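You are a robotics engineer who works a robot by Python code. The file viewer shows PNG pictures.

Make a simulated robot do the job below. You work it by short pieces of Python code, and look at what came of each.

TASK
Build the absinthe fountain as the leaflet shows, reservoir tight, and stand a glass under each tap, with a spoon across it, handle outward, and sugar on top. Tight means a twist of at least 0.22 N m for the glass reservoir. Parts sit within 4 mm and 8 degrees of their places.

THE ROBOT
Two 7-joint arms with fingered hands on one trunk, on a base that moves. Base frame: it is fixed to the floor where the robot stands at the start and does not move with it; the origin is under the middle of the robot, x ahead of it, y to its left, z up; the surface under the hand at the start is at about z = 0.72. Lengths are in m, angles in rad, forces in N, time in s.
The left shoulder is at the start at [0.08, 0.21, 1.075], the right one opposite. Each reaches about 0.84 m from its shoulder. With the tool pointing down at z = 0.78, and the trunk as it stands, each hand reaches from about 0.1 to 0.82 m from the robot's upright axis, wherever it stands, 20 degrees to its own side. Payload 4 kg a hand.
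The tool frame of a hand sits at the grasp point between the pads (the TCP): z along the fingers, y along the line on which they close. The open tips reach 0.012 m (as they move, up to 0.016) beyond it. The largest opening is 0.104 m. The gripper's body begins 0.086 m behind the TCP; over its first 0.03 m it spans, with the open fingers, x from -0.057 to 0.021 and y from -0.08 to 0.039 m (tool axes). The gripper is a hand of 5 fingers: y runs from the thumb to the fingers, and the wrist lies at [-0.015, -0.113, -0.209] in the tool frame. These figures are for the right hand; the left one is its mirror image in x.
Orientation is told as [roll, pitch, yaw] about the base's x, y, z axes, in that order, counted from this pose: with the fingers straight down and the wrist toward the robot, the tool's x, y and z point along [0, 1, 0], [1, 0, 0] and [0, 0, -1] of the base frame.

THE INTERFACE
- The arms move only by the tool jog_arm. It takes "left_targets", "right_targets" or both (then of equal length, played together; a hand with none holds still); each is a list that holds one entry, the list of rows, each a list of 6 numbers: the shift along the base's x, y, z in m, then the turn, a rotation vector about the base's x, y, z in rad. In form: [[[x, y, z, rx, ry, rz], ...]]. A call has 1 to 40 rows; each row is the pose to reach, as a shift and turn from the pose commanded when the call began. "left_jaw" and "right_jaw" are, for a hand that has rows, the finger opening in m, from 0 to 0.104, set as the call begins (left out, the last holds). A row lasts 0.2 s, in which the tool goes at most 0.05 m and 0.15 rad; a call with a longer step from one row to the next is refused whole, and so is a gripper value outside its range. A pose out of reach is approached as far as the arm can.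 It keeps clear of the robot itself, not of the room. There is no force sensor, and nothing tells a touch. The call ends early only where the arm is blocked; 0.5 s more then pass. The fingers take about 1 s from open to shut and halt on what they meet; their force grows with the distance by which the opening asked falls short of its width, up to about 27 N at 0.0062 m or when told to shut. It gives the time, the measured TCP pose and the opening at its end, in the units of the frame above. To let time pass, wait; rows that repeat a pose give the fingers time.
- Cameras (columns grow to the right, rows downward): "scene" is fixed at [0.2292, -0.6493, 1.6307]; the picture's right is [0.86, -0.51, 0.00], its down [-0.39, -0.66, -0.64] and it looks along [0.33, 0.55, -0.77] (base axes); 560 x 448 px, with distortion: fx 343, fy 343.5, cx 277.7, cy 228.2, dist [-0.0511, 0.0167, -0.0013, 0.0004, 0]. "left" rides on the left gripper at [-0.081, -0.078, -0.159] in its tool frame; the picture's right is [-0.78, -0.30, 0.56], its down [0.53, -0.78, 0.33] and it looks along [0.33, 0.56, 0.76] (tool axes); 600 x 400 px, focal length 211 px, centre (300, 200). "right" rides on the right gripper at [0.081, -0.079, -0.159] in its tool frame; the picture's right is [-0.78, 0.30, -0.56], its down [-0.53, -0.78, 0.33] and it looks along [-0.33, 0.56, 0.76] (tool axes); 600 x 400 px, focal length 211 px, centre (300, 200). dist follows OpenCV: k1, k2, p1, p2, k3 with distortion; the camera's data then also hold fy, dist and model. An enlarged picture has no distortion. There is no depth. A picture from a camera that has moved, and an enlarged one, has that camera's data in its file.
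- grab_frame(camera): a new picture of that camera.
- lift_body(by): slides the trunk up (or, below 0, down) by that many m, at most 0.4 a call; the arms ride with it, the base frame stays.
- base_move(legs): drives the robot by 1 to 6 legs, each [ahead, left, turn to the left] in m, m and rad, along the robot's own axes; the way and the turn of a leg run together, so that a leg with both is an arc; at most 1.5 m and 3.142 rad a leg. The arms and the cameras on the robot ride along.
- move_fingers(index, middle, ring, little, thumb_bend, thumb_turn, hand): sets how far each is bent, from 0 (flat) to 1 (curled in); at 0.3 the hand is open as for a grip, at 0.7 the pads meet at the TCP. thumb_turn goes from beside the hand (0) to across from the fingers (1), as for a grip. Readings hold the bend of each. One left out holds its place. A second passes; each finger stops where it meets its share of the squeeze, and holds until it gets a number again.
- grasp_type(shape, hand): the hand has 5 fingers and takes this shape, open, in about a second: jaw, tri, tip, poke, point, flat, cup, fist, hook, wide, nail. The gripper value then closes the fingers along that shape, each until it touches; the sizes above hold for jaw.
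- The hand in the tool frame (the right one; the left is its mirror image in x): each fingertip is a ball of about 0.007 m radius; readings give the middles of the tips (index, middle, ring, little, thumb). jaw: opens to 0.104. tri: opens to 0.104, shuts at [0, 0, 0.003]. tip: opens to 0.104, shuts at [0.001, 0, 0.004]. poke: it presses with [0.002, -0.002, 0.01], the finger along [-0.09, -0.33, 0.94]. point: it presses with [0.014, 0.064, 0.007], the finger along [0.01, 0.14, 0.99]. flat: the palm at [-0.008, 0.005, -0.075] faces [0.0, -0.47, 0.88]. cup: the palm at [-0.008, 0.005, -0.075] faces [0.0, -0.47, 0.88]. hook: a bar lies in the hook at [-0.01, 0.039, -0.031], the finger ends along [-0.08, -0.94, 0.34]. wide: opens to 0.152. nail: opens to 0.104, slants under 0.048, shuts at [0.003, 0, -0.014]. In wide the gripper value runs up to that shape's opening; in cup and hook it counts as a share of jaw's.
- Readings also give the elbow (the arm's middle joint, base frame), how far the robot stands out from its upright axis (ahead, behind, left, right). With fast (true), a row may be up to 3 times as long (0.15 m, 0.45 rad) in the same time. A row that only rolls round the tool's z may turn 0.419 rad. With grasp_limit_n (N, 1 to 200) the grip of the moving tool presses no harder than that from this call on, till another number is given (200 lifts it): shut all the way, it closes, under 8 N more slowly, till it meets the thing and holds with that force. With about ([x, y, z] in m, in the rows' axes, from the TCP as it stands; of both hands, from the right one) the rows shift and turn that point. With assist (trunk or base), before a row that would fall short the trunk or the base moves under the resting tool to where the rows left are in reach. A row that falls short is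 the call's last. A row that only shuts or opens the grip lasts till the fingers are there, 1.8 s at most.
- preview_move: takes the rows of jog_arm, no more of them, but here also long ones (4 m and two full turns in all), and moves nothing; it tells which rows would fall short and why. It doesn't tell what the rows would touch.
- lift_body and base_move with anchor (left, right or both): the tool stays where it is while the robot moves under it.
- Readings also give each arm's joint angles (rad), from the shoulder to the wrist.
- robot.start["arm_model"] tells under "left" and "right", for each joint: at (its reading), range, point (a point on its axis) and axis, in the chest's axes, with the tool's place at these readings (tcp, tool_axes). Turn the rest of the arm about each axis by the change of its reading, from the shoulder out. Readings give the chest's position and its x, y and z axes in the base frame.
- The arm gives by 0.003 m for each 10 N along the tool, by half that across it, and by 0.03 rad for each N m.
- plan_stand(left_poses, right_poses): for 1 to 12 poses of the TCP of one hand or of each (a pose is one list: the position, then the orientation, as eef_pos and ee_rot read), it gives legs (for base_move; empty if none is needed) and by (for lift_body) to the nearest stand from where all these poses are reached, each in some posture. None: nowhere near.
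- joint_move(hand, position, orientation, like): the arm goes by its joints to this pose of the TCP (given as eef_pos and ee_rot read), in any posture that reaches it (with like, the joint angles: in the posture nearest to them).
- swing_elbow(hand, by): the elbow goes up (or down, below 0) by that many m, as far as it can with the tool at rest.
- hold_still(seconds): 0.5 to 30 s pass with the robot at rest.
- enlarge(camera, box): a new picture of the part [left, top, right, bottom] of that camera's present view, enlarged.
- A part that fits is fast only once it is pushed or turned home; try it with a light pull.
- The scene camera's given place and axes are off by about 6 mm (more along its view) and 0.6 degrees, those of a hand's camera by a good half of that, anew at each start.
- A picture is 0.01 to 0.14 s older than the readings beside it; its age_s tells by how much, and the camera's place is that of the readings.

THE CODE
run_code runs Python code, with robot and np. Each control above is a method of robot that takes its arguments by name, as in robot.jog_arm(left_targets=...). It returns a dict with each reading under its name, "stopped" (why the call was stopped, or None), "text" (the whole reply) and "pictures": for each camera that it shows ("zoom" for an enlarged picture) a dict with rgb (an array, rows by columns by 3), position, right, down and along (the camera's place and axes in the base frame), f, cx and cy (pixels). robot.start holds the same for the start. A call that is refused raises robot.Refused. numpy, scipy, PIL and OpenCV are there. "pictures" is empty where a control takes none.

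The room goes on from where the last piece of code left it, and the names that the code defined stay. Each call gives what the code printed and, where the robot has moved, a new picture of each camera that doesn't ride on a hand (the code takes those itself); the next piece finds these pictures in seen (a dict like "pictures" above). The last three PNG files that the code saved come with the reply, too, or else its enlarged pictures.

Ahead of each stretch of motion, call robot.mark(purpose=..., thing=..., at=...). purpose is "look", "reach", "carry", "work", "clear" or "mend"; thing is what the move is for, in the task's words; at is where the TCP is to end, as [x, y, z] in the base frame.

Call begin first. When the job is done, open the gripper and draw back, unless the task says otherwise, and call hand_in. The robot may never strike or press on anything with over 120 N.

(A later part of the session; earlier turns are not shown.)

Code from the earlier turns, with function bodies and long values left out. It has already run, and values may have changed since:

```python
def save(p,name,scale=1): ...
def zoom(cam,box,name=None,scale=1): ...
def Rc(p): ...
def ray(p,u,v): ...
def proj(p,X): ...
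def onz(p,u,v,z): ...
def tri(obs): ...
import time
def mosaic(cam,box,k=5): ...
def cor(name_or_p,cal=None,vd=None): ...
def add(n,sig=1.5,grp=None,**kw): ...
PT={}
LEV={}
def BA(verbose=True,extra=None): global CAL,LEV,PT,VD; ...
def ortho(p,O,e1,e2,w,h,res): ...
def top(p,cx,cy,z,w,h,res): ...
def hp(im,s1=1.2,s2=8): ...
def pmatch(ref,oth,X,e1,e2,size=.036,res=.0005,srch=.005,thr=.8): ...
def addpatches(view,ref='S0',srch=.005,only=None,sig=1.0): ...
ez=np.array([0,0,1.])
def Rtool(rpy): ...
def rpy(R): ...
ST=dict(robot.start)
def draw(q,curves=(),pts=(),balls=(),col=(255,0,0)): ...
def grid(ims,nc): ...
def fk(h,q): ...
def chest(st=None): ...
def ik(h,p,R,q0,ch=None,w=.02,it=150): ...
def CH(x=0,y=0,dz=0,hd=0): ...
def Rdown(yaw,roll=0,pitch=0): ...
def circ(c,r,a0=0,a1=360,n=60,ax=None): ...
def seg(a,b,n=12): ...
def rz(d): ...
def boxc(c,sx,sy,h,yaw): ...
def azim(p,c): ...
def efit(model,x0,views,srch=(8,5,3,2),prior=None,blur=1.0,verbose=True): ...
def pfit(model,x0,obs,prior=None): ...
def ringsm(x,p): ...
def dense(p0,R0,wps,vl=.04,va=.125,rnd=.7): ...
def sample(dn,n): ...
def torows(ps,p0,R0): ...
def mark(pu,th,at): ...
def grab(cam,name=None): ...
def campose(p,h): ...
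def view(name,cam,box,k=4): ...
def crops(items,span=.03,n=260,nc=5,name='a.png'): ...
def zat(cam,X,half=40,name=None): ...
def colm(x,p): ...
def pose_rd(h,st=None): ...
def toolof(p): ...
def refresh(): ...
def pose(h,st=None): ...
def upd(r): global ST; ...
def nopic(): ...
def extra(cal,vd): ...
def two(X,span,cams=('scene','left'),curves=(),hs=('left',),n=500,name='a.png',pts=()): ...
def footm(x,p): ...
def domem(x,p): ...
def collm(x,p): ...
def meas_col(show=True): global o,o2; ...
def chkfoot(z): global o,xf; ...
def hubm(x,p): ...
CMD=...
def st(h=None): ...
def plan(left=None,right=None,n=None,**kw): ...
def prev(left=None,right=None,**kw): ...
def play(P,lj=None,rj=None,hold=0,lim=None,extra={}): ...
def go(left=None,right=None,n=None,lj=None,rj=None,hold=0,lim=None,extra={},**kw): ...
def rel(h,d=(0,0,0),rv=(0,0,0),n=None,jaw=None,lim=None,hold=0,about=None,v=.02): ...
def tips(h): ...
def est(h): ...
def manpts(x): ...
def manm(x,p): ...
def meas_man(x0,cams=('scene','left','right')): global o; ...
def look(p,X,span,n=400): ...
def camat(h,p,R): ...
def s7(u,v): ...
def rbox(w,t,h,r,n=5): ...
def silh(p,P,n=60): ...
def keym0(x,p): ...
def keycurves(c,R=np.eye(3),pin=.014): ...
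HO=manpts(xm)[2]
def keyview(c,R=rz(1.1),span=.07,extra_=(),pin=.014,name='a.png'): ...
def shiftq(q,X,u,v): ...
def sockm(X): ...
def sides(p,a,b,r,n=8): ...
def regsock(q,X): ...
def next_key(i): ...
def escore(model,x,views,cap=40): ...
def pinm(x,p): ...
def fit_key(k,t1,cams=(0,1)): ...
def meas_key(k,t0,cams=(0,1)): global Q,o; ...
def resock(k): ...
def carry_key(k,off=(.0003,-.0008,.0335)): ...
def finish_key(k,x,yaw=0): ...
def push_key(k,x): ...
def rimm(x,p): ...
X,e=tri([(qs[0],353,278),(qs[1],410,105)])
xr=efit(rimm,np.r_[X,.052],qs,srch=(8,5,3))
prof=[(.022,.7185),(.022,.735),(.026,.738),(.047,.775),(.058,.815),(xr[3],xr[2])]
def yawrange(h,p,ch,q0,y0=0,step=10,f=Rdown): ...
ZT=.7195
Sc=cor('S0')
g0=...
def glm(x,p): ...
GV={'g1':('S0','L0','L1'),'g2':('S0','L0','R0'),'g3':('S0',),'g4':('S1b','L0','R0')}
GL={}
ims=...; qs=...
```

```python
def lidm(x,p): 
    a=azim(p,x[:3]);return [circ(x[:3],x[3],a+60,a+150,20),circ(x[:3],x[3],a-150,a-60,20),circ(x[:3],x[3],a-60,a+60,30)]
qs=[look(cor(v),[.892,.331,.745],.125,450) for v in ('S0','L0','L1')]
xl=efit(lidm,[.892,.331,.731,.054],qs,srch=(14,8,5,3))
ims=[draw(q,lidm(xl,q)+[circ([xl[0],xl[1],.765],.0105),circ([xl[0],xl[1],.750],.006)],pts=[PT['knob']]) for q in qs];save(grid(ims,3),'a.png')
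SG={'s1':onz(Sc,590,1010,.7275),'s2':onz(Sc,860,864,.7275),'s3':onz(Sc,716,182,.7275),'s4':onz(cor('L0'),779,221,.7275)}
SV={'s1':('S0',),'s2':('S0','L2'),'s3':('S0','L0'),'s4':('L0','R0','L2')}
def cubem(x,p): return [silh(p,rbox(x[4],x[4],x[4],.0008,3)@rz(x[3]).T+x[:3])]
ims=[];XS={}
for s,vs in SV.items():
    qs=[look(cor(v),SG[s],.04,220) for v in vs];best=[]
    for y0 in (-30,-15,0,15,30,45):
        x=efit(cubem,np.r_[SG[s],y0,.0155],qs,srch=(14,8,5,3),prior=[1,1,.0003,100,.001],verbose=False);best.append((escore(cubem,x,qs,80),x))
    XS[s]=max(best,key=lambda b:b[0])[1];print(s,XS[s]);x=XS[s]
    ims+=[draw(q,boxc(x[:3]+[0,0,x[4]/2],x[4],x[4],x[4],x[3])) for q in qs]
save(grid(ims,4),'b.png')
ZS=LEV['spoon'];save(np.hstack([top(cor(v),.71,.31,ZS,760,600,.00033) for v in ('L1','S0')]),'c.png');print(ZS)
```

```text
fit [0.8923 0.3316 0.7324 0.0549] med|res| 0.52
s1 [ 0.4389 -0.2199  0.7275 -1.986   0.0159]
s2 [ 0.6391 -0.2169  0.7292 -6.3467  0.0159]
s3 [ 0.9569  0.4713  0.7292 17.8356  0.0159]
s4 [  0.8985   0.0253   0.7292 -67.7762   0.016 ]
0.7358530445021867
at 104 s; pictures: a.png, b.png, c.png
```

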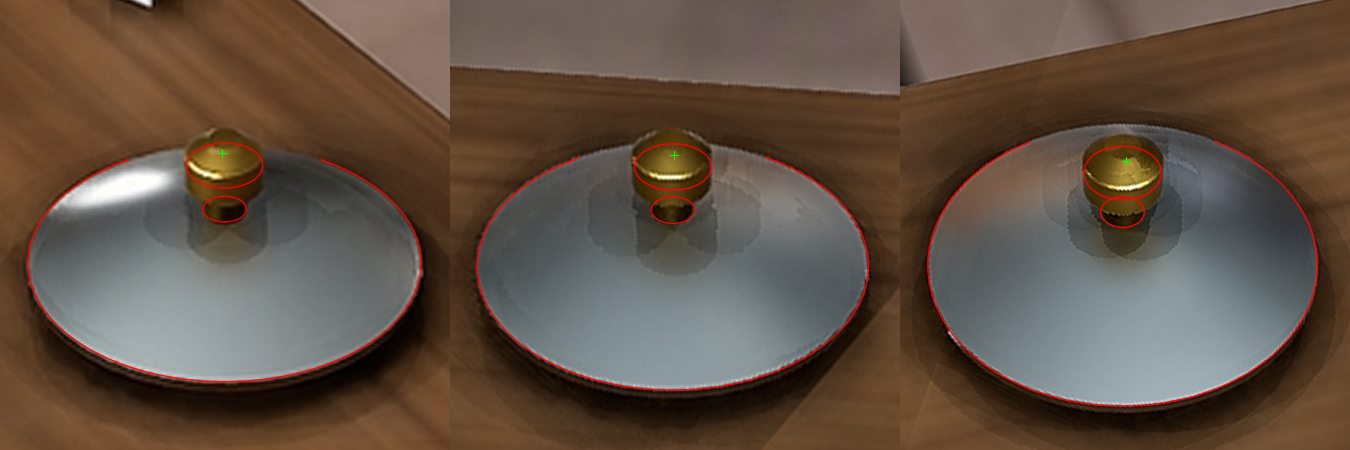

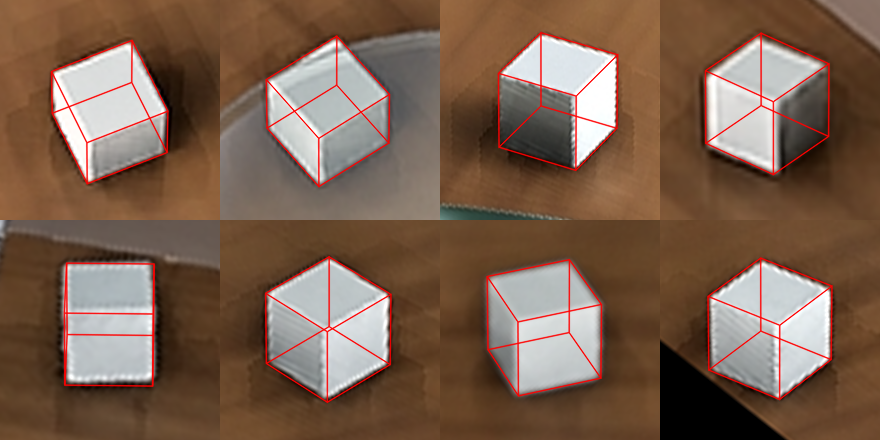

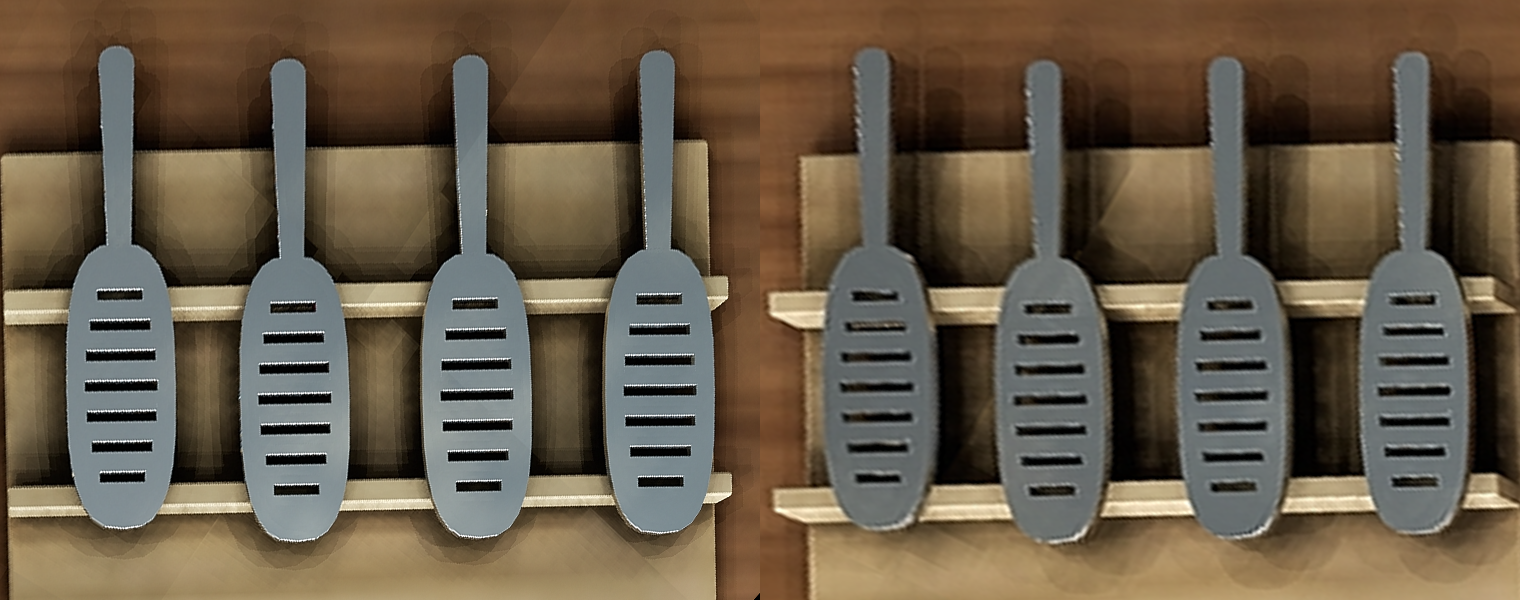

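```python
def Rside(h,phi,t):
    f,t=np.radians([phi,t]);z=np.array([np.cos(t)*np.cos(f),np.cos(t)*np.sin(f),-np.sin(t)]);x=np.array([np.sin(t)*np.cos(f),np.sin(t)*np.sin(f),np.cos(t)])*(1 if h=='right' else -1)
    return np.array([x,np.cross(z,x),z]).T
def caps(a,b,r,r2=None,n=None):
    a,b=np.array(a,float),np.array(b,float);n=n or max(2,int(np.linalg.norm(b-a)/(r*.7))+1);return np.c_[np.linspace(a,b,n),np.linspace(r,r2 or r,n)]
def handsph(h,w=.08,shape='tri'):
    """spheres in the tool frame (right hand, mirrored for the left)"""
    S=[caps([-.015,-.073,-.156],[-.015,-.03,-.10],.043),caps([.081,-.079,-.16],[.09,-.09,-.18],.027),caps([.03,-.09,-.19],[.081,-.09,-.18],.015)]
    for x in (.004,-.016,-.038): S.append(caps([x,-.03,-.105],[x,.03,-.075],.02))
    y=w/2+.007;act={'tip':(.003,),'tri':(.006,-.011)}.get(shape,(.006,-.011,-.028,-.043))
    for x in act: S+=[caps([x,y,.003],[x,y*.6+.025,-.03],.008,.01),caps([x,y*.6+.025,-.03],[x,.035,-.07],.01,.012)]
    for x in (-.011,-.028,-.043):
        if x not in act: S+=[caps([x,.03,-.07],[x,.018,-.04],.011),caps([x,.018,-.04],[x,-.005,-.048],.009)]
    S+=[caps([0,-y,.003],[0,-y*.7-.022,-.035],.009,.012),caps([0,-y*.7-.022,-.035],[0,-.04,-.09],.012,.022)]
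    S=np.vstack(S)
    if h=='left': S[:,0]*=-1
    return S
def armsph(h,pts,p,R,w=.08,shape='tri'):
    H=handsph(h,w,shape);H=np.c_[H[:,:3]@R.T+p,H[:,3]]
    A=np.vstack([caps(pts[1],pts[3],.055),caps(pts[3],pts[5],.052),caps(pts[5],pts[6],.056,.046)])
    return A,H
FC=np.array([.605,-.0225]);BY=1.16
RING=[FC+.1054*np.array([np.cos(a),np.sin(a)]) for a in np.radians(BY+np.array([45,135,225,315]))]
def cyl(P,c,r,z0,z1):
    dr=np.linalg.norm(P[:,:2]-c,axis=1)-r;dz=np.maximum(z0-P[:,2],P[:,2]-z1)
    return np.hypot(np.maximum(dr,0),np.maximum(dz,0))+np.minimum(np.maximum(dr,dz),0)
def segd(P,a,b):
    a,b=np.array(a,float),np.array(b,float);t=np.clip((P-a)@(b-a)/((b-a)@(b-a)),0,1);return np.linalg.norm(P-a-t[:,None]*(b-a),axis=1)
def boxd(P,lo,hi):
    d=np.maximum(np.array(lo)-P,P-np.array(hi));return np.linalg.norm(np.maximum(d,0),axis=1)+np.minimum(d.max(1),0)
lfo=PT['lf1'];lfa=PT['lf3']-PT['lf1'];lfb=PT['lf2']-PT['lf3'];Lm=np.array([lfa/np.linalg.norm(lfa),lfb/np.linalg.norm(lfb),np.cross(lfa,lfb)/np.linalg.norm(np.cross(lfa,lfb))])
ENV={'table':lambda P:boxd(P,[.385,-.63,.63],[1.02,.59,.7212]),'base':lambda P:cyl(P,FC,.151,.7,.738),'column':lambda P:cyl(P,FC,.024,.7,.99),
 'leaflet':lambda P:boxd((P-lfo)@Lm.T,[0,0,-.003],[np.linalg.norm(lfa),np.linalg.norm(lfb),.003]),'board':lambda P:boxd(P,[.6,.19,.7],[.76,.43,.7254])}
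def tapd(P):
    d=[]
    for c in RING:
        u=(c-FC)/.1054;k=FC+u*.078;d+=[segd(P,[*FC,.964],[*c,.964])-.006,segd(P,[*c,.964],[*c,.944])-.004,cyl(P,k,.0145,.952,.995)]
    return np.min(d,0)
ENV['taps']=tapd
def glassd(c,z=.7212): return lambda P:np.minimum(cyl(P,np.array(c[:2]),.037,z+.07,z+.127),cyl(P,np.array(c[:2]),.032,z,z+.07))
for g in GL: ENV[g]=glassd(GL[g])
ENV['lid']=lambda P:np.minimum(cyl(P,xl[:2],.055,.7,.742),cyl(P,xl[:2],.011,.7,.771))
ENV['res']=lambda P:cyl(P,xr[:2],.058,.7,.872)
RESUP=lambda P:np.minimum(cyl(P,FC,.058,1.02,1.14),cyl(P,FC,.03,.98,1.17))
def clear(S,env,skip=()):
    return min((round(float((f(S[:,:3])-S[:,3]).min()),3),n) for n,f in env.items() if n not in skip)
def torso(S,ch):
    P=(S[:,:3]-ch[0])@ch[1];return float((np.minimum(boxd(P,[-.2,-.13,-.13],[.11,.13,.4]),boxd(P,[-.2,-.09,-.9],[.03,.09,0]))-S[:,3]).min())
SEED={'left':[[1.0,1.2,-.8,1.5,1.2,-1.4,0],[.3,.6,0,1.6,0,-.5,0],[.3,1.2,-1.2,1.3,.8,-1.2,1]],'right':[[-1.0,1.2,.8,1.5,-1.2,-1.4,0],[-.3,.6,0,1.6,0,-.5,0],[.2,1.3,1.4,1.2,-.6,-1.4,-1.3]]}
def evalp(h,p,R,ch,env,skip=(),w=.08,shape='tri',seeds=None):
    best=None
    for s in seeds or SEED[h]:
        q,e,m,pts=ik(h,p,R,s,ch,it=50)
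        if e>.002: continue
        A,H=armsph(h,pts,np.array(p),R,w,shape);ca=clear(A,env);tt=torso(np.vstack([A[8:],H]),ch)
        sc=min(ca[0],tt,m*.15)
        if best is None or sc>best[0]: best=(round(sc,3),ca,round(tt,3),round(m,2),clear(H,env,skip),q.round(2))
    return best
E1={k:v for k,v in ENV.items() if k not in('res','lid')};E1['res']=RESUP
E2={k:v for k,v in E1.items() if k not in GL};E2.update({f'G{k}':glassd(RING[k],.737) for k in range(4)})
U=[(c-FC)/.1054 for c in RING];AZ=BY+np.array([45,135,225,315])
tasks={'g3':('right',[*GL['g3'][:2],.822],Rside('right',40,30),E1,('g3',)),'FR':('right',[*RING[3],.838],Rside('right',80,30),E1,()),'NR':('right',[*RING[2],.838],Rside('right',60,30),E1,()),
 'g4R':('right',[*GL['g4'][:2],.822],Rside('right',90,30),E1,('g4',)),'g1':('left',[*GL['g1'][:2],.822],Rside('left',-20,30),E1,('g1',)),'g2':('left',[*GL['g2'][:2],.822],Rside('left',-50,30),E1,('g2',)),
 'FL':('left',[*RING[0],.838],Rside('left',-80,30),E1,()),'NL':('left',[*RING[1],.838],Rside('left',-70,30),E1,()),
 'spR':('right',[.745,.337,.738],Rdown(91),E2,('board','table')),'spL':('left',[.745,.22,.738],Rdown(-89),E2,('board','table')),
 'pFR':('right',[*(FC+U[3]*.172),.87],Rdown(46),E2,()),'pNR':('right',[*(FC+U[2]*.172),.87],Rdown(-44),E2,()),'pFL':('left',[*(FC+U[0]*.172),.87],Rdown(-44),E2,()),'pNL':('left',[*(FC+U[1]*.172),.87],Rdown(46),E2,()),
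 's3':('left',[*XS['s3'][:2],.731],Rside('left',18,50),E2,('table',)),'s3b':('left',[*XS['s3'][:2],.731],Rside('left',-72,50),E2,('table',)),'s4':('left',[*XS['s4'][:2],.731],Rside('left',-68,50),E2,('table',)),
 's1':('right',[*XS['s1'][:2],.731],Rside('right',88,50),E2,('table',)),'s2':('right',[*XS['s2'][:2],.731],Rside('right',84,50),E2,('table',))}
t0=time.time()
for stand in ((.12,.05,.05),(.18,.05,.1),(.18,.2,.1),(.18,.28,.1)):
    ch=CH(*stand);print(stand)
    for n,(h,p,R,env,sk) in tasks.items():
        b=evalp(h,p,R,ch,env,sk);print('  ',n,b[:5] if b else None)
print(time.time()-t0);nopic()
```

```text
(0.12, 0.05, 0.05)
   g3 (0.08, (0.08, 'g3'), 0.14, np.float64(1.13), (0.073, 'table'))
   FR (0.091, (0.091, 'taps'), 0.12, np.float64(0.8), (0.036, 'column'))
   NR (np.float64(0.06), (0.113, 'taps'), 0.102, np.float64(0.4), (0.067, 'column'))
   g4R (0.063, (0.063, 'taps'), 0.067, np.float64(0.85), (0.066, 'taps'))
   g1 (0.08, (0.08, 'g1'), 0.191, np.float64(0.82), (0.073, 'table'))
   g2 (0.014, (0.014, 'g4'), 0.172, np.float64(0.71), (0.073, 'table'))
   FL (0.012, (0.012, 'g4'), 0.171, np.float64(0.97), (0.031, 'g4'))
   NL (0.057, (0.061, 'g4'), 0.057, np.float64(0.46), (0.04, 'g4'))
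   spR None
   spL (np.float64(0.026), (0.12, 'board'), 0.226, np.float64(0.17), (0.076, 'base'))
   pFR (0.072, (0.072, 'taps'), 0.209, np.float64(0.49), (0.032, 'G3'))
   pNR (0.013, (0.072, 'taps'), 0.013, np.float64(0.12), (0.032, 'G2'))
   pFL (0.072, (0.072, 'taps'), 0.241, np.float64(0.84), (0.032, 'G0'))
   pNL (np.float64(0.033), (0.072, 'taps'), 0.105, np.float64(0.22), (0.032, 'G1'))
   s3 None
   s3b None
   s4 None
   s1 (0.056, (0.073, 'table'), 0.056, np.float64(0.45), (0.067, 'base'))
   s2 (0.072, (0.072, 'table'), 0.132, np.float64(0.67), (0.028, 'base'))
(0.18, 0.05, 0.1)
   g3 (0.08, (0.08, 'g3'), 0.112, np.float64(0.95), (0.073, 'table'))
   FR (0.074, (0.091, 'taps'), 0.074, np.float64(0.86), (0.036, 'column'))
   NR (np.float64(0.045), (0.113, 'taps'), 0.108, np.float64(0.3), (0.067, 'column'))
   g4R (0.059, (0.063, 'taps'), 0.059, np.float64(0.74), (0.066, 'taps'))
   g1 (0.08, (0.08, 'g1'), 0.192, np.float64(0.99), (0.073, 'table'))
   g2 (0.016, (0.016, 'g4'), 0.153, np.float64(0.92), (0.073, 'table'))
   FL (0.022, (0.022, 'g4'), 0.154, np.float64(0.62), (0.031, 'g4'))
   NL (0.046, (0.061, 'g4'), 0.046, np.float64(0.51), (0.04, 'g4'))
   spR None
   spL (np.float64(0.093), (0.12, 'board'), 0.225, np.float64(0.62), (0.076, 'base'))
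   pFR (np.float64(0.069), (0.072, 'taps'), 0.183, np.float64(0.46), (0.032, 'G3'))
   pNR (np.float64(0.01), (0.072, 'taps'), 0.012, np.float64(0.07), (0.032, 'G2'))
   pFL (0.072, (0.072, 'taps'), 0.223, np.float64(0.86), (0.032, 'G0'))
   pNL (np.float64(0.008), (0.072, 'taps'), 0.045, np.float64(0.05), (0.032, 'G1'))
   s3 None
   s3b None
   s4 (-0.001, (-0.001, 'G0'), 0.162, np.float64(0.36), (0.041, 'G0'))
   s1 (0.073, (0.073, 'table'), 0.076, np.float64(0.62), (0.067, 'base'))
   s2 (0.072, (0.072, 'table'), 0.085, np.float64(0.55), (0.028, 'base'))
(0.18, 0.2, 0.1)
   g3 (0.08, (0.08, 'g3'), 0.178, np.float64(0.95), (0.073, 'table'))
   FR (0.062, (0.062, 'taps'), 0.147, np.float64(0.51), (0.036, 'column'))
   NR (0.057, (0.113, 'taps'), 0.057, np.float64(0.69), (0.067, 'column'))
   g4R (0.063, (0.063, 'taps'), 0.093, np.float64(0.62), (0.066, 'taps'))
   g1 (0.08, (0.08, 'g1'), 0.147, np.float64(1.04), (0.073, 'table'))
   g2 (0.035, (0.035, 'g4'), 0.097, np.float64(0.6), (0.073, 'table'))
   FL (0.02, (0.02, 'g4'), 0.133, np.float64(1.08), (0.031, 'g4'))
   NL (0.061, (0.061, 'g4'), 0.078, np.float64(0.47), (0.04, 'g4'))
   spR None
   spL (np.float64(0.093), (0.12, 'board'), 0.2, np.float64(0.62), (0.076, 'base'))
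   pFR (0.05, (0.05, 'taps'), 0.221, np.float64(0.42), (0.032, 'G3'))
   pNR (np.float64(0.024), (0.072, 'taps'), 0.058, np.float64(0.16), (0.032, 'G2'))
   pFL (0.072, (0.072, 'taps'), 0.204, np.float64(0.91), (0.032, 'G0'))
   pNL (np.float64(0.028), (0.072, 'taps'), 0.055, np.float64(0.19), (0.032, 'G1'))
   s3 None
   s3b None
   s4 None
   s1 (np.float64(0.023), (0.055, 'taps'), 0.251, np.float64(0.15), (0.067, 'base'))
   s2 (0.07, (0.07, 'G2'), 0.177, np.float64(0.5), (0.028, 'base'))
(0.18, 0.28, 0.1)
   g3 (0.065, (0.065, 'taps'), 0.225, np.float64(0.51), (0.073, 'table'))
   FR (0.047, (0.047, 'taps'), 0.182, np.float64(0.43), (0.036, 'column'))
   NR (np.float64(0.047), (0.113, 'taps'), 0.071, np.float64(0.31), (0.067, 'column'))
   g4R (0.063, (0.063, 'taps'), 0.102, np.float64(0.6), (0.066, 'taps'))
   g1 (0.08, (0.08, 'g1'), 0.14, np.float64(0.77), (0.073, 'table'))
   g2 (np.float64(0.02), (0.066, 'g4'), 0.137, np.float64(0.14), (0.073, 'table'))
   FL (0.023, (0.023, 'g4'), 0.127, np.float64(1.14), (0.031, 'g4'))
   NL (0.061, (0.061, 'g4'), 0.066, np.float64(0.61), (0.04, 'g4'))
   spR (np.float64(0.065), (0.098, 'taps'), 0.131, np.float64(0.43), (0.138, 'G0'))
   spL (np.float64(0.07), (0.12, 'board'), 0.184, np.float64(0.47), (0.076, 'base'))
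   pFR (0.032, (0.032, 'taps'), 0.242, np.float64(0.41), (0.032, 'G3'))
   pNR (np.float64(0.047), (0.072, 'taps'), 0.081, np.float64(0.31), (0.032, 'G2'))
   pFL (0.072, (0.072, 'taps'), 0.19, np.float64(0.96), (0.032, 'G0'))
   pNL (np.float64(0.023), (0.072, 'taps'), 0.086, np.float64(0.15), (0.032, 'G1'))
   s3 None
   s3b None
   s4 None
   s1 (np.float64(0.02), (0.055, 'taps'), 0.256, np.float64(0.13), (0.067, 'base'))
   s2 (0.067, (0.067, 'G2'), 0.221, np.float64(0.48), (0.028, 'base'))
8.907408237457275
at 104 s; pictures: n.png
```

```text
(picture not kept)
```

```python
print([onz(Sc,u,v,.23)[:2] for u,v in ((40,1045),(250,1095),(358,1320),(250,1570))],[onz(Sc,u,v,0)[:2] for u,v in ((281,840),(309,831),(935,1700))])
for stand in ((.18,.26,.18),(.18,.26,.25),(.18,.26,.32)):
    print(stand,'screw',yawrange('right',[.605,-.022,1.11],CH(*stand),ST['right_joint angles'],20))
    b=evalp('left',[.58,.27,1.0],Rdown(-45,0,-30),CH(*stand),ENV,seeds=[ST['left_joint angles']]);print('  obs',b)
for dz in (0,.1,.18,.25):
    ch=CH(.18,.26,dz)
    for n,(p,R) in dict(pick0=([.892,.3316,.765],Rdown(0)),pickS=([.892,.3316,.765],Rside('left',-50,55)),pickT=([.892,.3316,.765],Rside('left',-30,45)),put=([.605,-.022,1.16],Rside('left',-85,55))).items():
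        b=evalp('left',p,R,ch,ENV,('lid',),.04,'tip');print(dz,n,b[:5] if b else None)
for dz in (0,.05,.1):
    b=evalp('right',[.745,.337,.738],Rdown(91),CH(.18,.26,dz),E2,('board','table'));print('spR',dz,b)
nopic()
```

```text
[array([0.099 , 0.2482]), array([0.2482, 0.1028]), array([ 0.2502, -0.1314]), array([ 0.1027, -0.2618])] [array([0.4043, 0.5124]), array([0.4378, 0.5075]), array([ 0.5451, -0.5826])]
(0.18, 0.26, 0.18) screw [120, -210]
  obs (0.012, (0.224, 'g4'), 0.012, np.float64(0.36), (0.121, 'g4'), array([ 0.88, -0.25, -0.98,  2.21,  0.57, -1.18, -0.76]))
(0.18, 0.26, 0.25) screw [130, -220]
  obs (-0.023, (0.224, 'g4'), -0.023, np.float64(0.53), (0.121, 'g4'), array([ 0.83, -0.41, -0.79,  2.04,  0.7 , -1.06, -1.11]))
(0.18, 0.26, 0.32) screw [120, -220]
  obs (-0.032, (0.224, 'g4'), -0.032, np.float64(0.7), (0.121, 'g4'), array([ 0.83, -0.45, -0.7 ,  1.83,  0.86, -0.96, -1.39]))
0 pick0 (0.084, (0.084, 'g1'), 0.217, np.float64(0.71), (0.032, 'table'))
0 pickS (0.075, (0.075, 'g1'), 0.183, np.float64(1.0), (0.022, 'g1'))
0 pickT (0.077, (0.077, 'table'), 0.165, np.float64(0.91), (0.031, 'table'))
0 put (np.float64(0.049), (0.238, 'taps'), 0.137, np.float64(0.32), (0.159, 'column'))
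0.1 pick0 (np.float64(0.07), (0.084, 'g1'), 0.195, np.float64(0.47), (0.032, 'table'))
0.1 pickS (0.075, (0.075, 'g1'), 0.166, np.float64(0.78), (0.022, 'g1'))
0.1 pickT (0.087, (0.087, 'g4'), 0.149, np.float64(0.72), (0.031, 'table'))
0.1 put (np.float64(0.061), (0.238, 'taps'), 0.137, np.float64(0.41), (0.159, 'column'))
0.18 pick0 None
0.18 pickS (np.float64(0.061), (0.075, 'g1'), 0.154, np.float64(0.4), (0.022, 'g1'))
0.18 pickT (np.float64(0.044), (0.091, 'board'), 0.138, np.float64(0.29), (0.031, 'table'))
0.18 put (np.float64(0.07), (0.238, 'taps'), 0.137, np.float64(0.47), (0.159, 'column'))
0.25 pick0 None
0.25 pickS None
0.25 pickT None
0.25 put (np.float64(0.081), (0.238, 'taps'), 0.137, np.float64(0.54), (0.159, 'column'))
spR 0 (np.float64(0.075), (0.111, 'G0'), 0.12, np.float64(0.5), (0.138, 'G0'), array([-0.68,  1.21,  1.28,  0.71, -0.48, -1.51, -1.63]))
spR 0.05 (np.float64(0.083), (0.112, 'G0'), 0.123, np.float64(0.55), (0.138, 'G0'), array([-0.63,  1.14,  1.26,  0.59, -0.42, -1.39, -1.65]))
spR 0.1 (np.float64(0.054), (0.105, 'taps'), 0.133, np.float64(0.36), (0.138, 'G0'), array([-0.54,  1.09,  1.24,  0.4 , -0.4 , -1.24, -1.67]))
at 104 s; pictures: n.png
```

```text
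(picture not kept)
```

```python
p=CMD['right'][0].copy();mark('clear','tap key',p+[0,0,.05])
rel('right',[0,0,.002],n=1,jaw=.024,hold=1)
Rg=Rdown(75);RC=np.array([xr[0],xr[1],.8711]);g=RC+Rg@[.008,0,.024]
mark('reach','glass reservoir',g)
W=[(p+[0,0,.05],None,.7),([.555,-.2,1.02],Rdown(30)),(g+[0,0,.075],Rg)]
prev(right=W);go(right=W,rj=None)
upd(robot.grasp_type(shape='wide',hand='right'));print(ST['right_fingertips'],ST['right_width']);st('right')
o=two([.605,-.022,.975],.22,hs=(),n=650,curves=sum([keycurves(h+[0,0,.013],rz(1),0)[:2] for h in HO],[]))
o=two(RC+[0,0,.02],.22,cams=('left','right'),hs=('right',),curves=[circ(RC,.052)],name='b.png')
```

```text
right t 105.0 cmd [ 0.5522 -0.0777  0.987 ] [ 0.3 -9.2 -1.7] cam-cmd [-1.1 -1.2 -0.3] eef-cmd [-1.1 -1.3  1.1] rot [-0.   0.4  0.1] w 0.0074 q [-1.08  1.4   0.99  1.73 -1.08 -1.45 -0.44] elb [0.21 0.06 1.01]
15 rows: every row is in reach
right t 108.6 cmd [ 0.5569 -0.3241  0.9221] [ 0.  0. 75.] cam-cmd [-0.4 -1.1 -0.9] eef-cmd [-1.8 -2.3  0.3] rot [0.  0.5 0.1] w 0.024 q [ 0.    1.8   1.76  0.94 -1.34 -1.94 -2.12] elb [ 0.37 -0.19  1.14]
[[0.0061, 0.0812, -0.0126], [-0.0111, 0.0802, -0.0121], [-0.0278, 0.0793, -0.0141], [-0.0456, 0.0668, -0.0284], [-0.0004, -0.082, -0.0126]] 0.149
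right t 109.5 cmd [ 0.5569 -0.3241  0.9221] [ 0.  0. 75.] cam-cmd [-0.4 -1.1 -0.4] eef-cmd [-2.  -2.3  0.8] rot [0.  0.5 0. ] w 0.149 q [ 0.    1.8   1.76  0.94 -1.33 -1.94 -2.12] elb [ 0.37 -0.19  1.14]
at 109 s; pictures: scene, a.png, b.png
```

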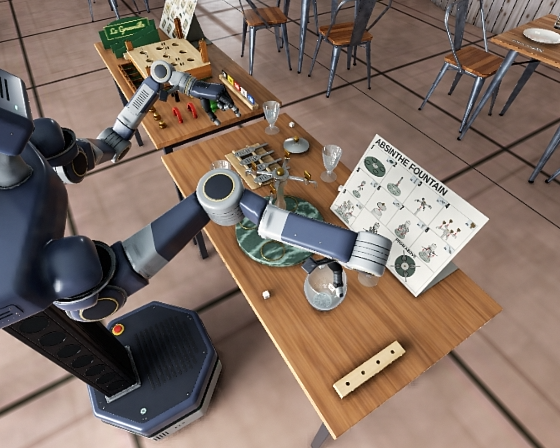

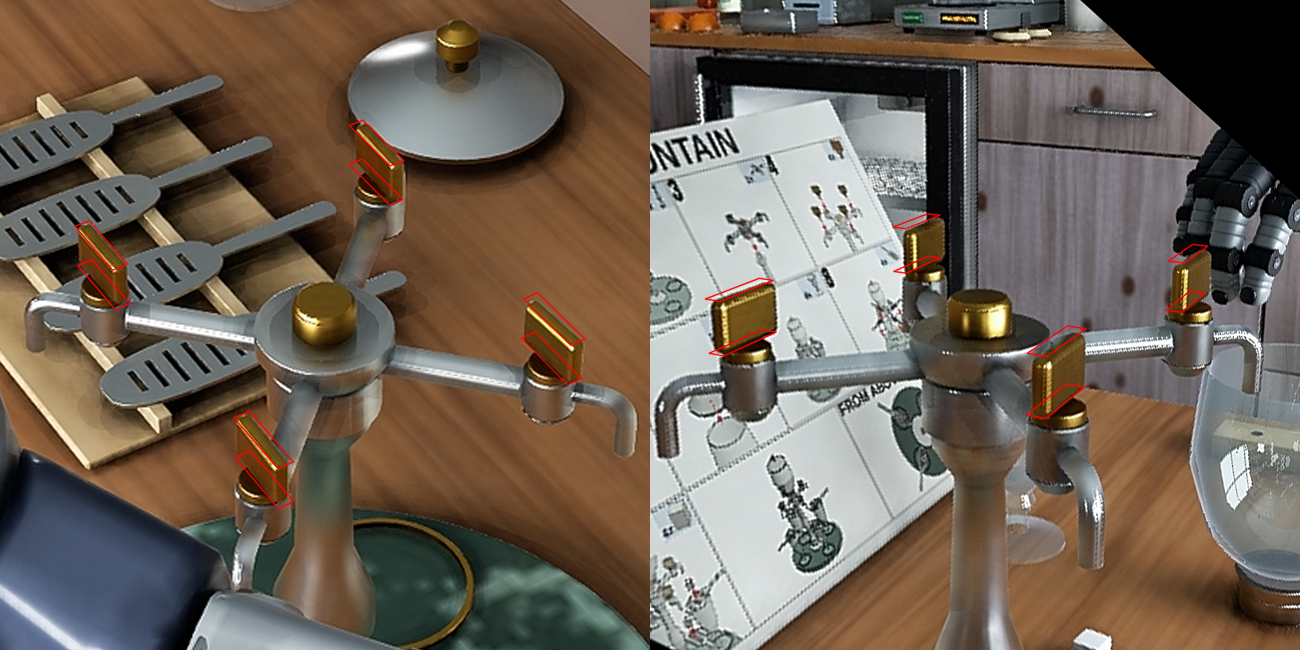

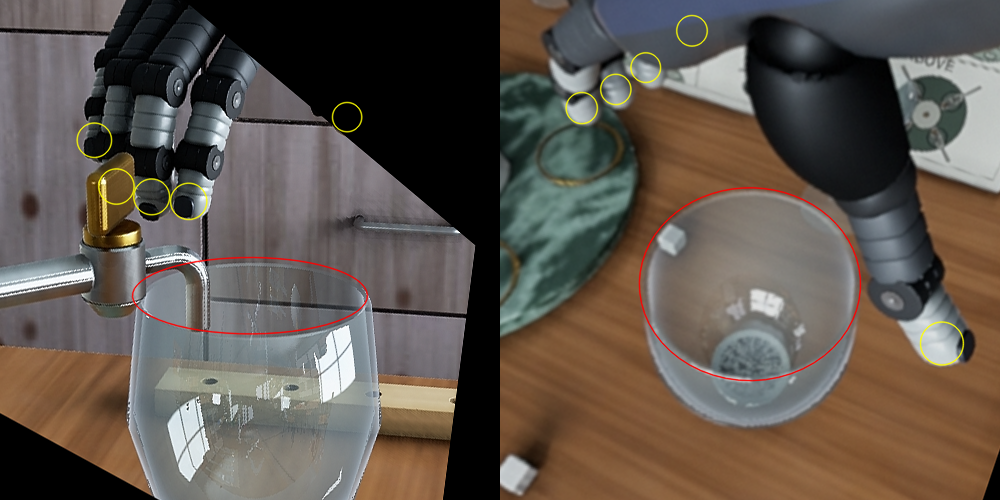

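```python
g=g+[.001,.0015,0]
go(right=[(g,None,.6)],rj=.132,hold=1)
rel('right',[0,0,0],n=1,jaw=.0,hold=3,lim=18);print(ST['right_fingertips'],ST['right_bend'])
o=two(RC+[0,0,-.04],.22,cams=('scene','left','right'),hs=('right',),curves=[circ(RC,.052),circ([RC[0],RC[1],.7212],.023)])
```

```text
right t 111.2 cmd [ 0.5579 -0.3226  0.8471] [ 0.  0. 75.] cam-cmd [-0.9 -1.  -0.3] eef-cmd [-0.6 -2.9  1.6] rot [ 0.   0.3 -0.1] w 0.1317 q [ 0.    1.68  1.83  0.96 -1.3  -1.82 -2.2 ] elb [ 0.38 -0.19  1.11]
right t 113.5 cmd [ 0.5579 -0.3226  0.8471] [ 0.  0. 75.] cam-cmd [-0.5 -2.1  2.6] eef-cmd [-1.5 -3.   2.8] rot [-0.   0.4 -0.1] w 0.096 q [ 0.    1.68  1.83  0.95 -1.3  -1.83 -2.2 ] elb [ 0.38 -0.19  1.11]
[[0.0056, 0.0638, 0.0012], [-0.0106, 0.0568, 0.0043], [-0.0281, 0.0556, -0.0001], [-0.043, 0.0524, -0.0165], [0.0014, -0.0576, 0.0005]] [0.27, 0.32, 0.33, 0.37, 0.36, 0.97]
at 114 s; pictures: scene, a.png
```

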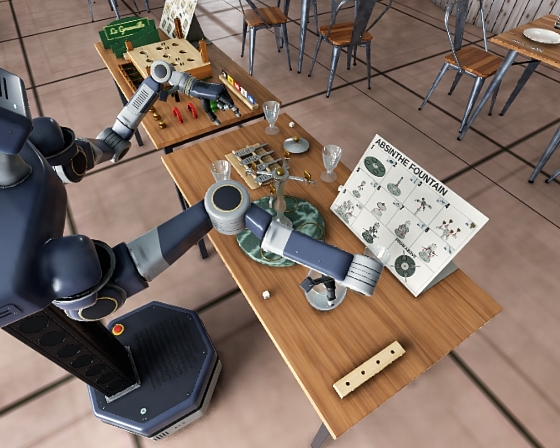

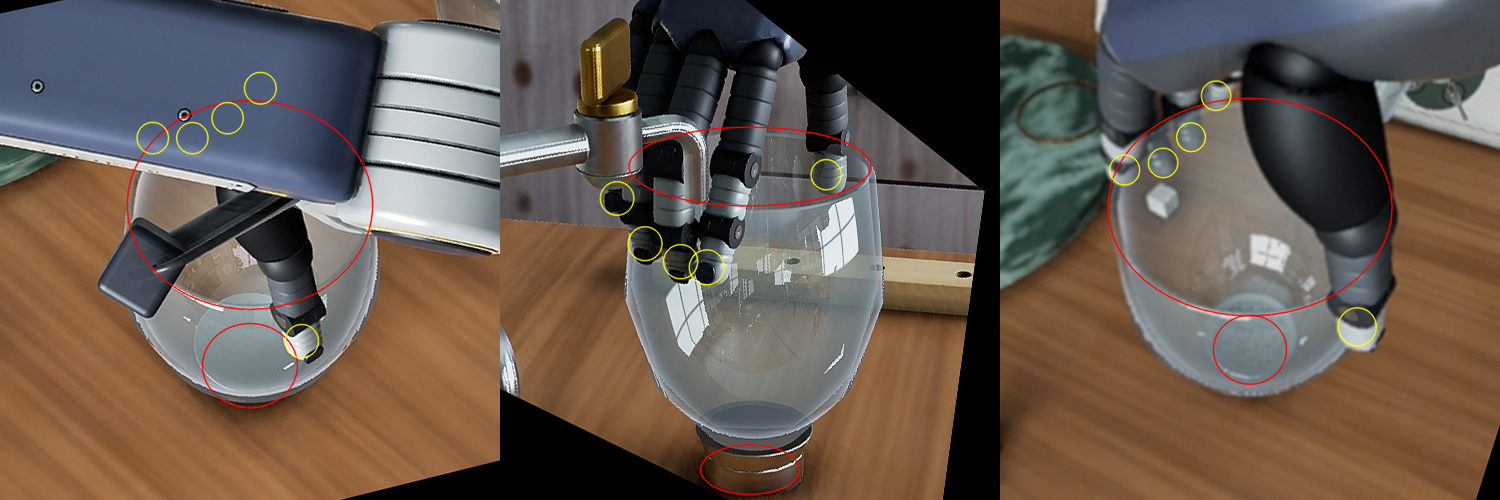

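```python
def recmd(*hs):
    for h in hs or ('left','right'):
        CMD[h]=(est(h)[0]+np.array(BIAS[h]),pose(h)[1])
BIAS={'left':[.0005,-.0006,.0008],'right':[.001,.0013,-.0002]}
p=CMD['right'][0].copy()
mark('carry','glass reservoir',[.61,-.018,1.112])
W=[(p+[0,0,.03],None,.4),([.432,-.278,.90],Rdown(90),.7)]
prev(right=W);go(right=W)
print(ST['right_fingertips'])
upd(robot.lift_body(by=.25));
for h in CMD: CMD[h]=(CMD[h][0]+[0,0,.25],CMD[h][1])
st();print(ST['chest position'],[l for l in ST['text'].split('\n') if 'allow' in l or 'trunk' in l or 'stands' in l])
```

```text
9 rows: every row is in reach
right t 115.8 cmd [ 0.432 -0.278  0.9  ] [ 0.  0. 90.] cam-cmd [ 0.3 -0.6  0.3] eef-cmd [-1.4 -1.1  0.5] rot [ 0.2  0.2 -0. ] w 0.0964 q [-0.25  1.96  1.86  1.51 -1.72 -1.93 -2.7 ] elb [ 0.34 -0.12  1.19]
[[0.0056, 0.0638, 0.0012], [-0.0099, 0.0571, 0.0041], [-0.0281, 0.0556, -0.0001], [-0.043, 0.0524, -0.0165], [-0.0006, -0.0579, 0.0004]]
left t 119.4 cmd [0.58 0.27 1.25] [ -0. -30. -45.] cam-cmd [-0.8  1.8 -1.7] eef-cmd [-0.2  1.6 -1.7] rot [-0.2  0.   0.4] w 0.0695 q [ 0.98  1.12 -0.71  1.45  1.6  -1.3  -0.61] elb [0.22 0.44 1.18]
right t 119.4 cmd [ 0.432 -0.278  1.15 ] [ 0.  0. 90.] cam-cmd [ 1.5 -0.7 -1.5] eef-cmd [-0.7 -2.3  0.2] rot [ 0.2  0.4 -0.1] w 0.0958 q [-0.25  1.96  1.86  1.51 -1.73 -1.92 -2.7 ] elb [ 0.34 -0.12  1.44]
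[0.0053, -0.0005, 1.3204] ['trunk travel left (down, up): [-0.696, 0.144]', 'stands out: [0.618, 0.27, 0.5, 0.453]']
at 119 s; pictures: scene
```

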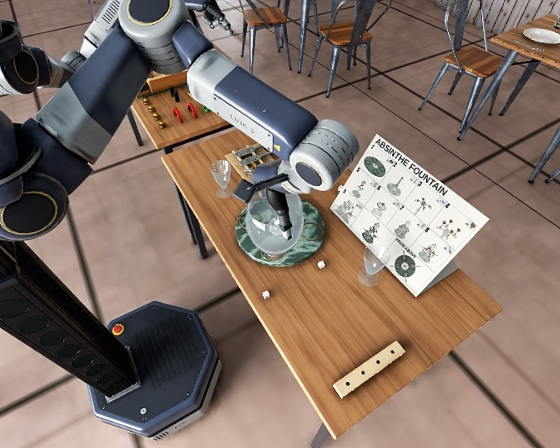

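```python
Rin=Rg.T@(RC-np.array([.557,-.325,.8498]));print(Rin)
p,R=est('right');rc=p+R@Rin
def rescurves(rim,ax=ez): return [circ(rim,.052,ax=ax),circ(rim-np.array(ax)*.056,.0575,ax=ax),circ(rim-np.array(ax)*.15,.023,ax=ax)]
o=two(rc-[0,0,.06],.24,cams=('scene','right'),hs=(),curves=rescurves(rc))
```

```text
[-0.0076  0.0009 -0.0213]
at 119 s; pictures: a.png
```

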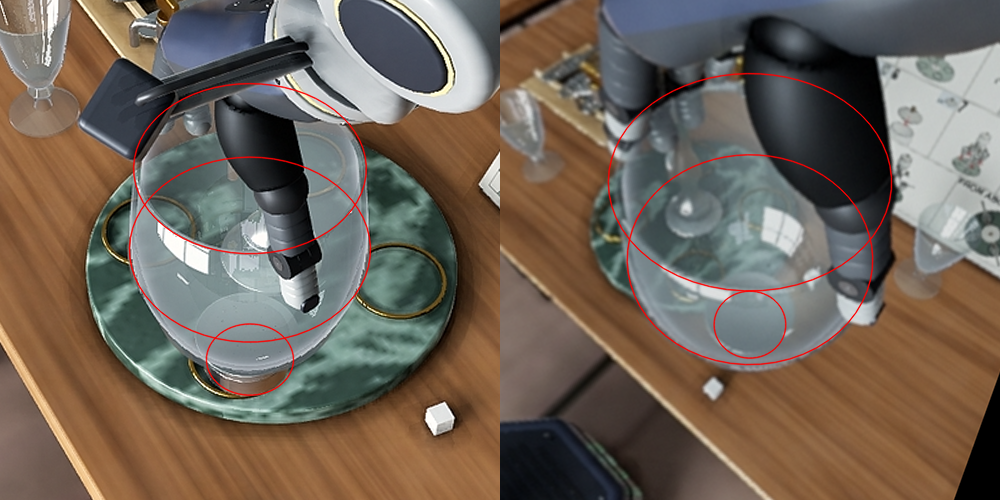

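```python
upd(robot.base_move(legs=[[.18,.26,0]]));print(ST['robot x, y, heading'],ST['chest position'],ST['chest axes'])
for h in CMD: CMD[h]=(CMD[h][0]+[.18,.26,0],CMD[h][1])
st();recmd();st()
```

```text
[0.1783, 0.2502, 0.003] [0.1807, 0.2544, 1.321] [[1.0, -0.0004, -0.0017], [0.0004, 1.0, 0.0013], [0.0017, -0.0013, 1.0]]
left t 121.6 cmd [0.76 0.53 1.25] [ -0. -30. -45.] cam-cmd [-5.  -5.8 -0. ] eef-cmd [-4.1 -6.2  0.6] rot [-0.1 -0.1  0.3] w 0.0695 q [ 0.99  1.12 -0.71  1.45  1.6  -1.3  -0.61] elb [0.39 0.69 1.18]
right t 121.6 cmd [ 0.612 -0.018  1.15 ] [ 0.  0. 90.] cam-cmd [-3.3 -7.7 -0.7] eef-cmd [-5.2 -7.4  0.8] rot [ 0.1 -0.  -0.2] w 0.0958 q [-0.25  1.96  1.86  1.52 -1.73 -1.92 -2.7 ] elb [0.52 0.13 1.44]
left t 121.6 cmd [0.7559 0.5234 1.2511] [  0.  -30.2 -44.7] cam-cmd [-1.   0.8 -1.1] eef-cmd [-0.   0.4 -0.5] rot [0. 0. 0.] w 0.0695 q [ 0.99  1.12 -0.71  1.45  1.6  -1.3  -0.61] elb [0.39 0.69 1.18]
right t 121.6 cmd [ 0.6088 -0.0242  1.1499] [-0.  -0.1 89.8] cam-cmd [-0.  -1.4 -0.5] eef-cmd [-2.  -1.2  0.9] rot [0. 0. 0.] w 0.0958 q [-0.25  1.96  1.86  1.52 -1.73 -1.92 -2.7 ] elb [0.52 0.13 1.44]
at 122 s; pictures: scene
```

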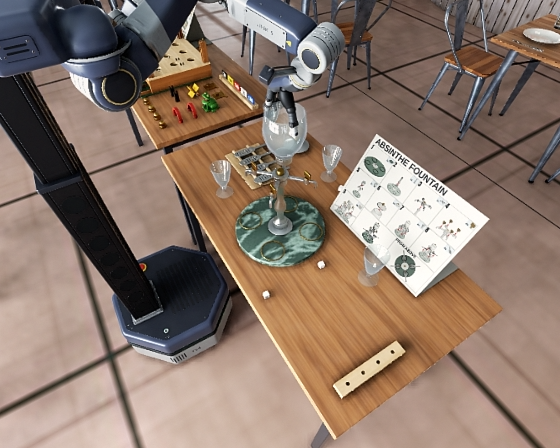

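```python
STUD=np.array([.6045,-.0225,.986])
pl,Rl=np.array([.68,.35,1.05]),Rdown(-50,0,-30)
c=camat('left',pl,Rl);print(c['position'],proj(c,[STUD,STUD+[0,0,.14],[.605,-.02,.74]]).round(0).tolist(),evalp('left',pl,Rl,chest(),ENV,seeds=[ST['left_joint angles']]))
R90=Rdown(90);hov=STUD+[0,0,.008+.15]-R90@Rin+np.array([.001,.0013,0])
mark('carry','glass reservoir',hov-[0,0,.01])
prev(left=[(pl,Rl)],right=[(hov,R90)])
go(left=[(pl,Rl)],right=[(hov,R90)],hold=1)
rc=STUD+[0,0,.158]
o=two(STUD+[0,0,.07],.21,cams=('scene','left','right'),hs=(),curves=rescurves(rc)+[circ(STUD,.0105)],n=560)
o2=two(STUD+[0,0,.008],.08,cams=('scene','left'),hs=(),curves=rescurves(rc)[2:]+[circ(STUD-[0,0,.012],.0239)],n=560,name='b.png')
```

```text
[0.523  0.4107 1.1485] [[483.0, 68.0], [450.0, -33.0], [520.0, 184.0]] (np.float64(0.114), (0.274, 'table'), 0.16, np.float64(0.76), (0.23, 'g4'), array([ 1.01,  0.37, -1.03,  1.8 ,  1.13, -1.09, -0.78]))
9 rows: every row is in reach
left t 124.5 cmd [0.68 0.35 1.05] [  0. -30. -50.] cam-cmd [ 0.1  0.7 -2.4] eef-cmd [-0.3  0.  -1.6] rot [-0.1 -0.1  0. ] w 0.0695 q [ 1.07  0.39 -1.11  1.82  1.14 -1.05 -0.76] elb [0.29 0.57 1.04]
right t 124.5 cmd [ 0.5979 -0.0221  1.1227] [ 0.  0. 90.] cam-cmd [ 1.7  1.4 -0.6] eef-cmd [-0.4  1.1  0.3] rot [-0.  -0.1 -0.2] w 0.0958 q [-0.26  1.91  1.88  1.57 -1.7  -1.88 -2.77] elb [0.52 0.14 1.43]
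at 125 s; pictures: scene, a.png, b.png
```

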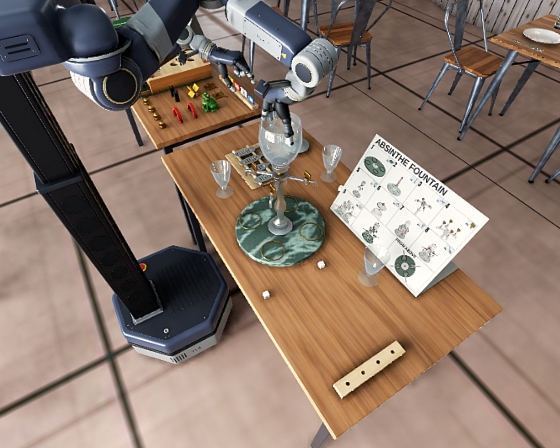

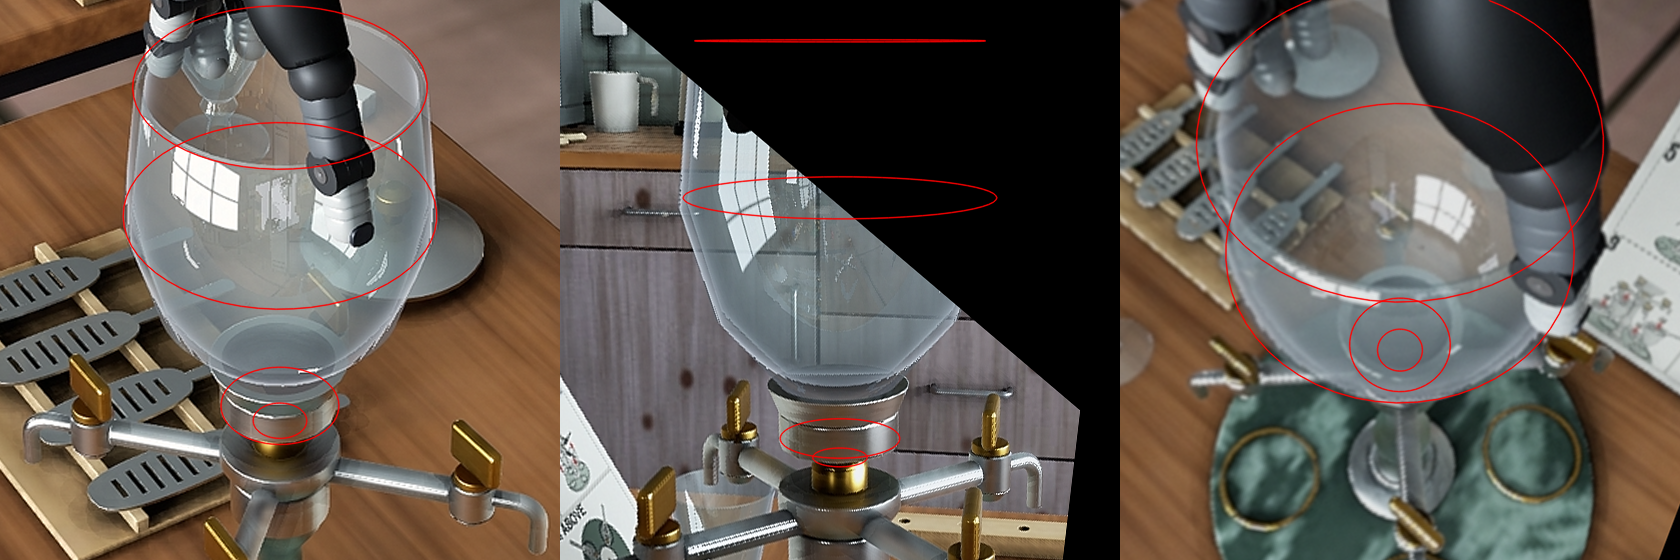

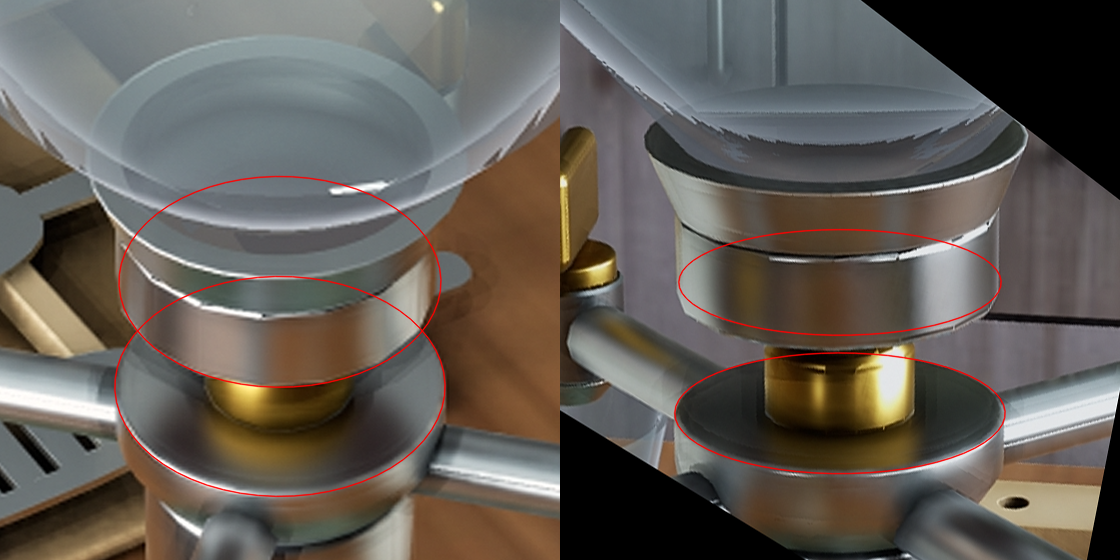

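```python
def resfoot(x,p):
    a=azim(p,x[:3]);c=np.array(x[:3]);return [circ(c,.0228,a-70,a+70,30)]+sides(p,c+[0,0,.001],c+[0,0,.011],.0228)+[circ(c+[0,0,.0225],.0272,a-85,a+85,30)]
def chkres(z0,name='a.png'):
    global o2
    o2=two(STUD+[0,0,.004],.09,cams=('scene','left'),hs=(),n=500,name=name);vs=[b for a,b in o2];best=[]
    for dz in (-.004,-.002,0,.002,.004):
        x=efit(resfoot,[STUD[0],STUD[1],z0+dz],vs,srch=(8,5,3,2),verbose=False);best.append((escore(resfoot,x,vs),x))
    x=max(best,key=lambda b:b[0])[1];print('foot',x)
    save(grid([draw(q,resfoot(x,q)+[circ(STUD-[0,0,.012],.0239,azim(q,x)-90,azim(q,x)+90)]) for q in vs],2),name);return x
x_=chkres(.993,'b.png')
rel('right',[.0003,0,-.011],n=4,hold=1)
x_=chkres(.984)
```

```text
foot [ 0.6047 -0.0212  0.9934]
right t 125.8 cmd [ 0.5982 -0.0221  1.1117] [ 0.  0. 90.] cam-cmd [ 0.1  0.6 -1.3] eef-cmd [-0.7  0.2 -0. ] rot [-0.1 -0.1 -0.2] w 0.0962 q [-0.26  1.89  1.9   1.58 -1.68 -1.87 -2.78] elb [0.53 0.14 1.42]
foot [ 0.6048 -0.0222  0.9819]
at 126 s; pictures: scene, b.png, a.png
```

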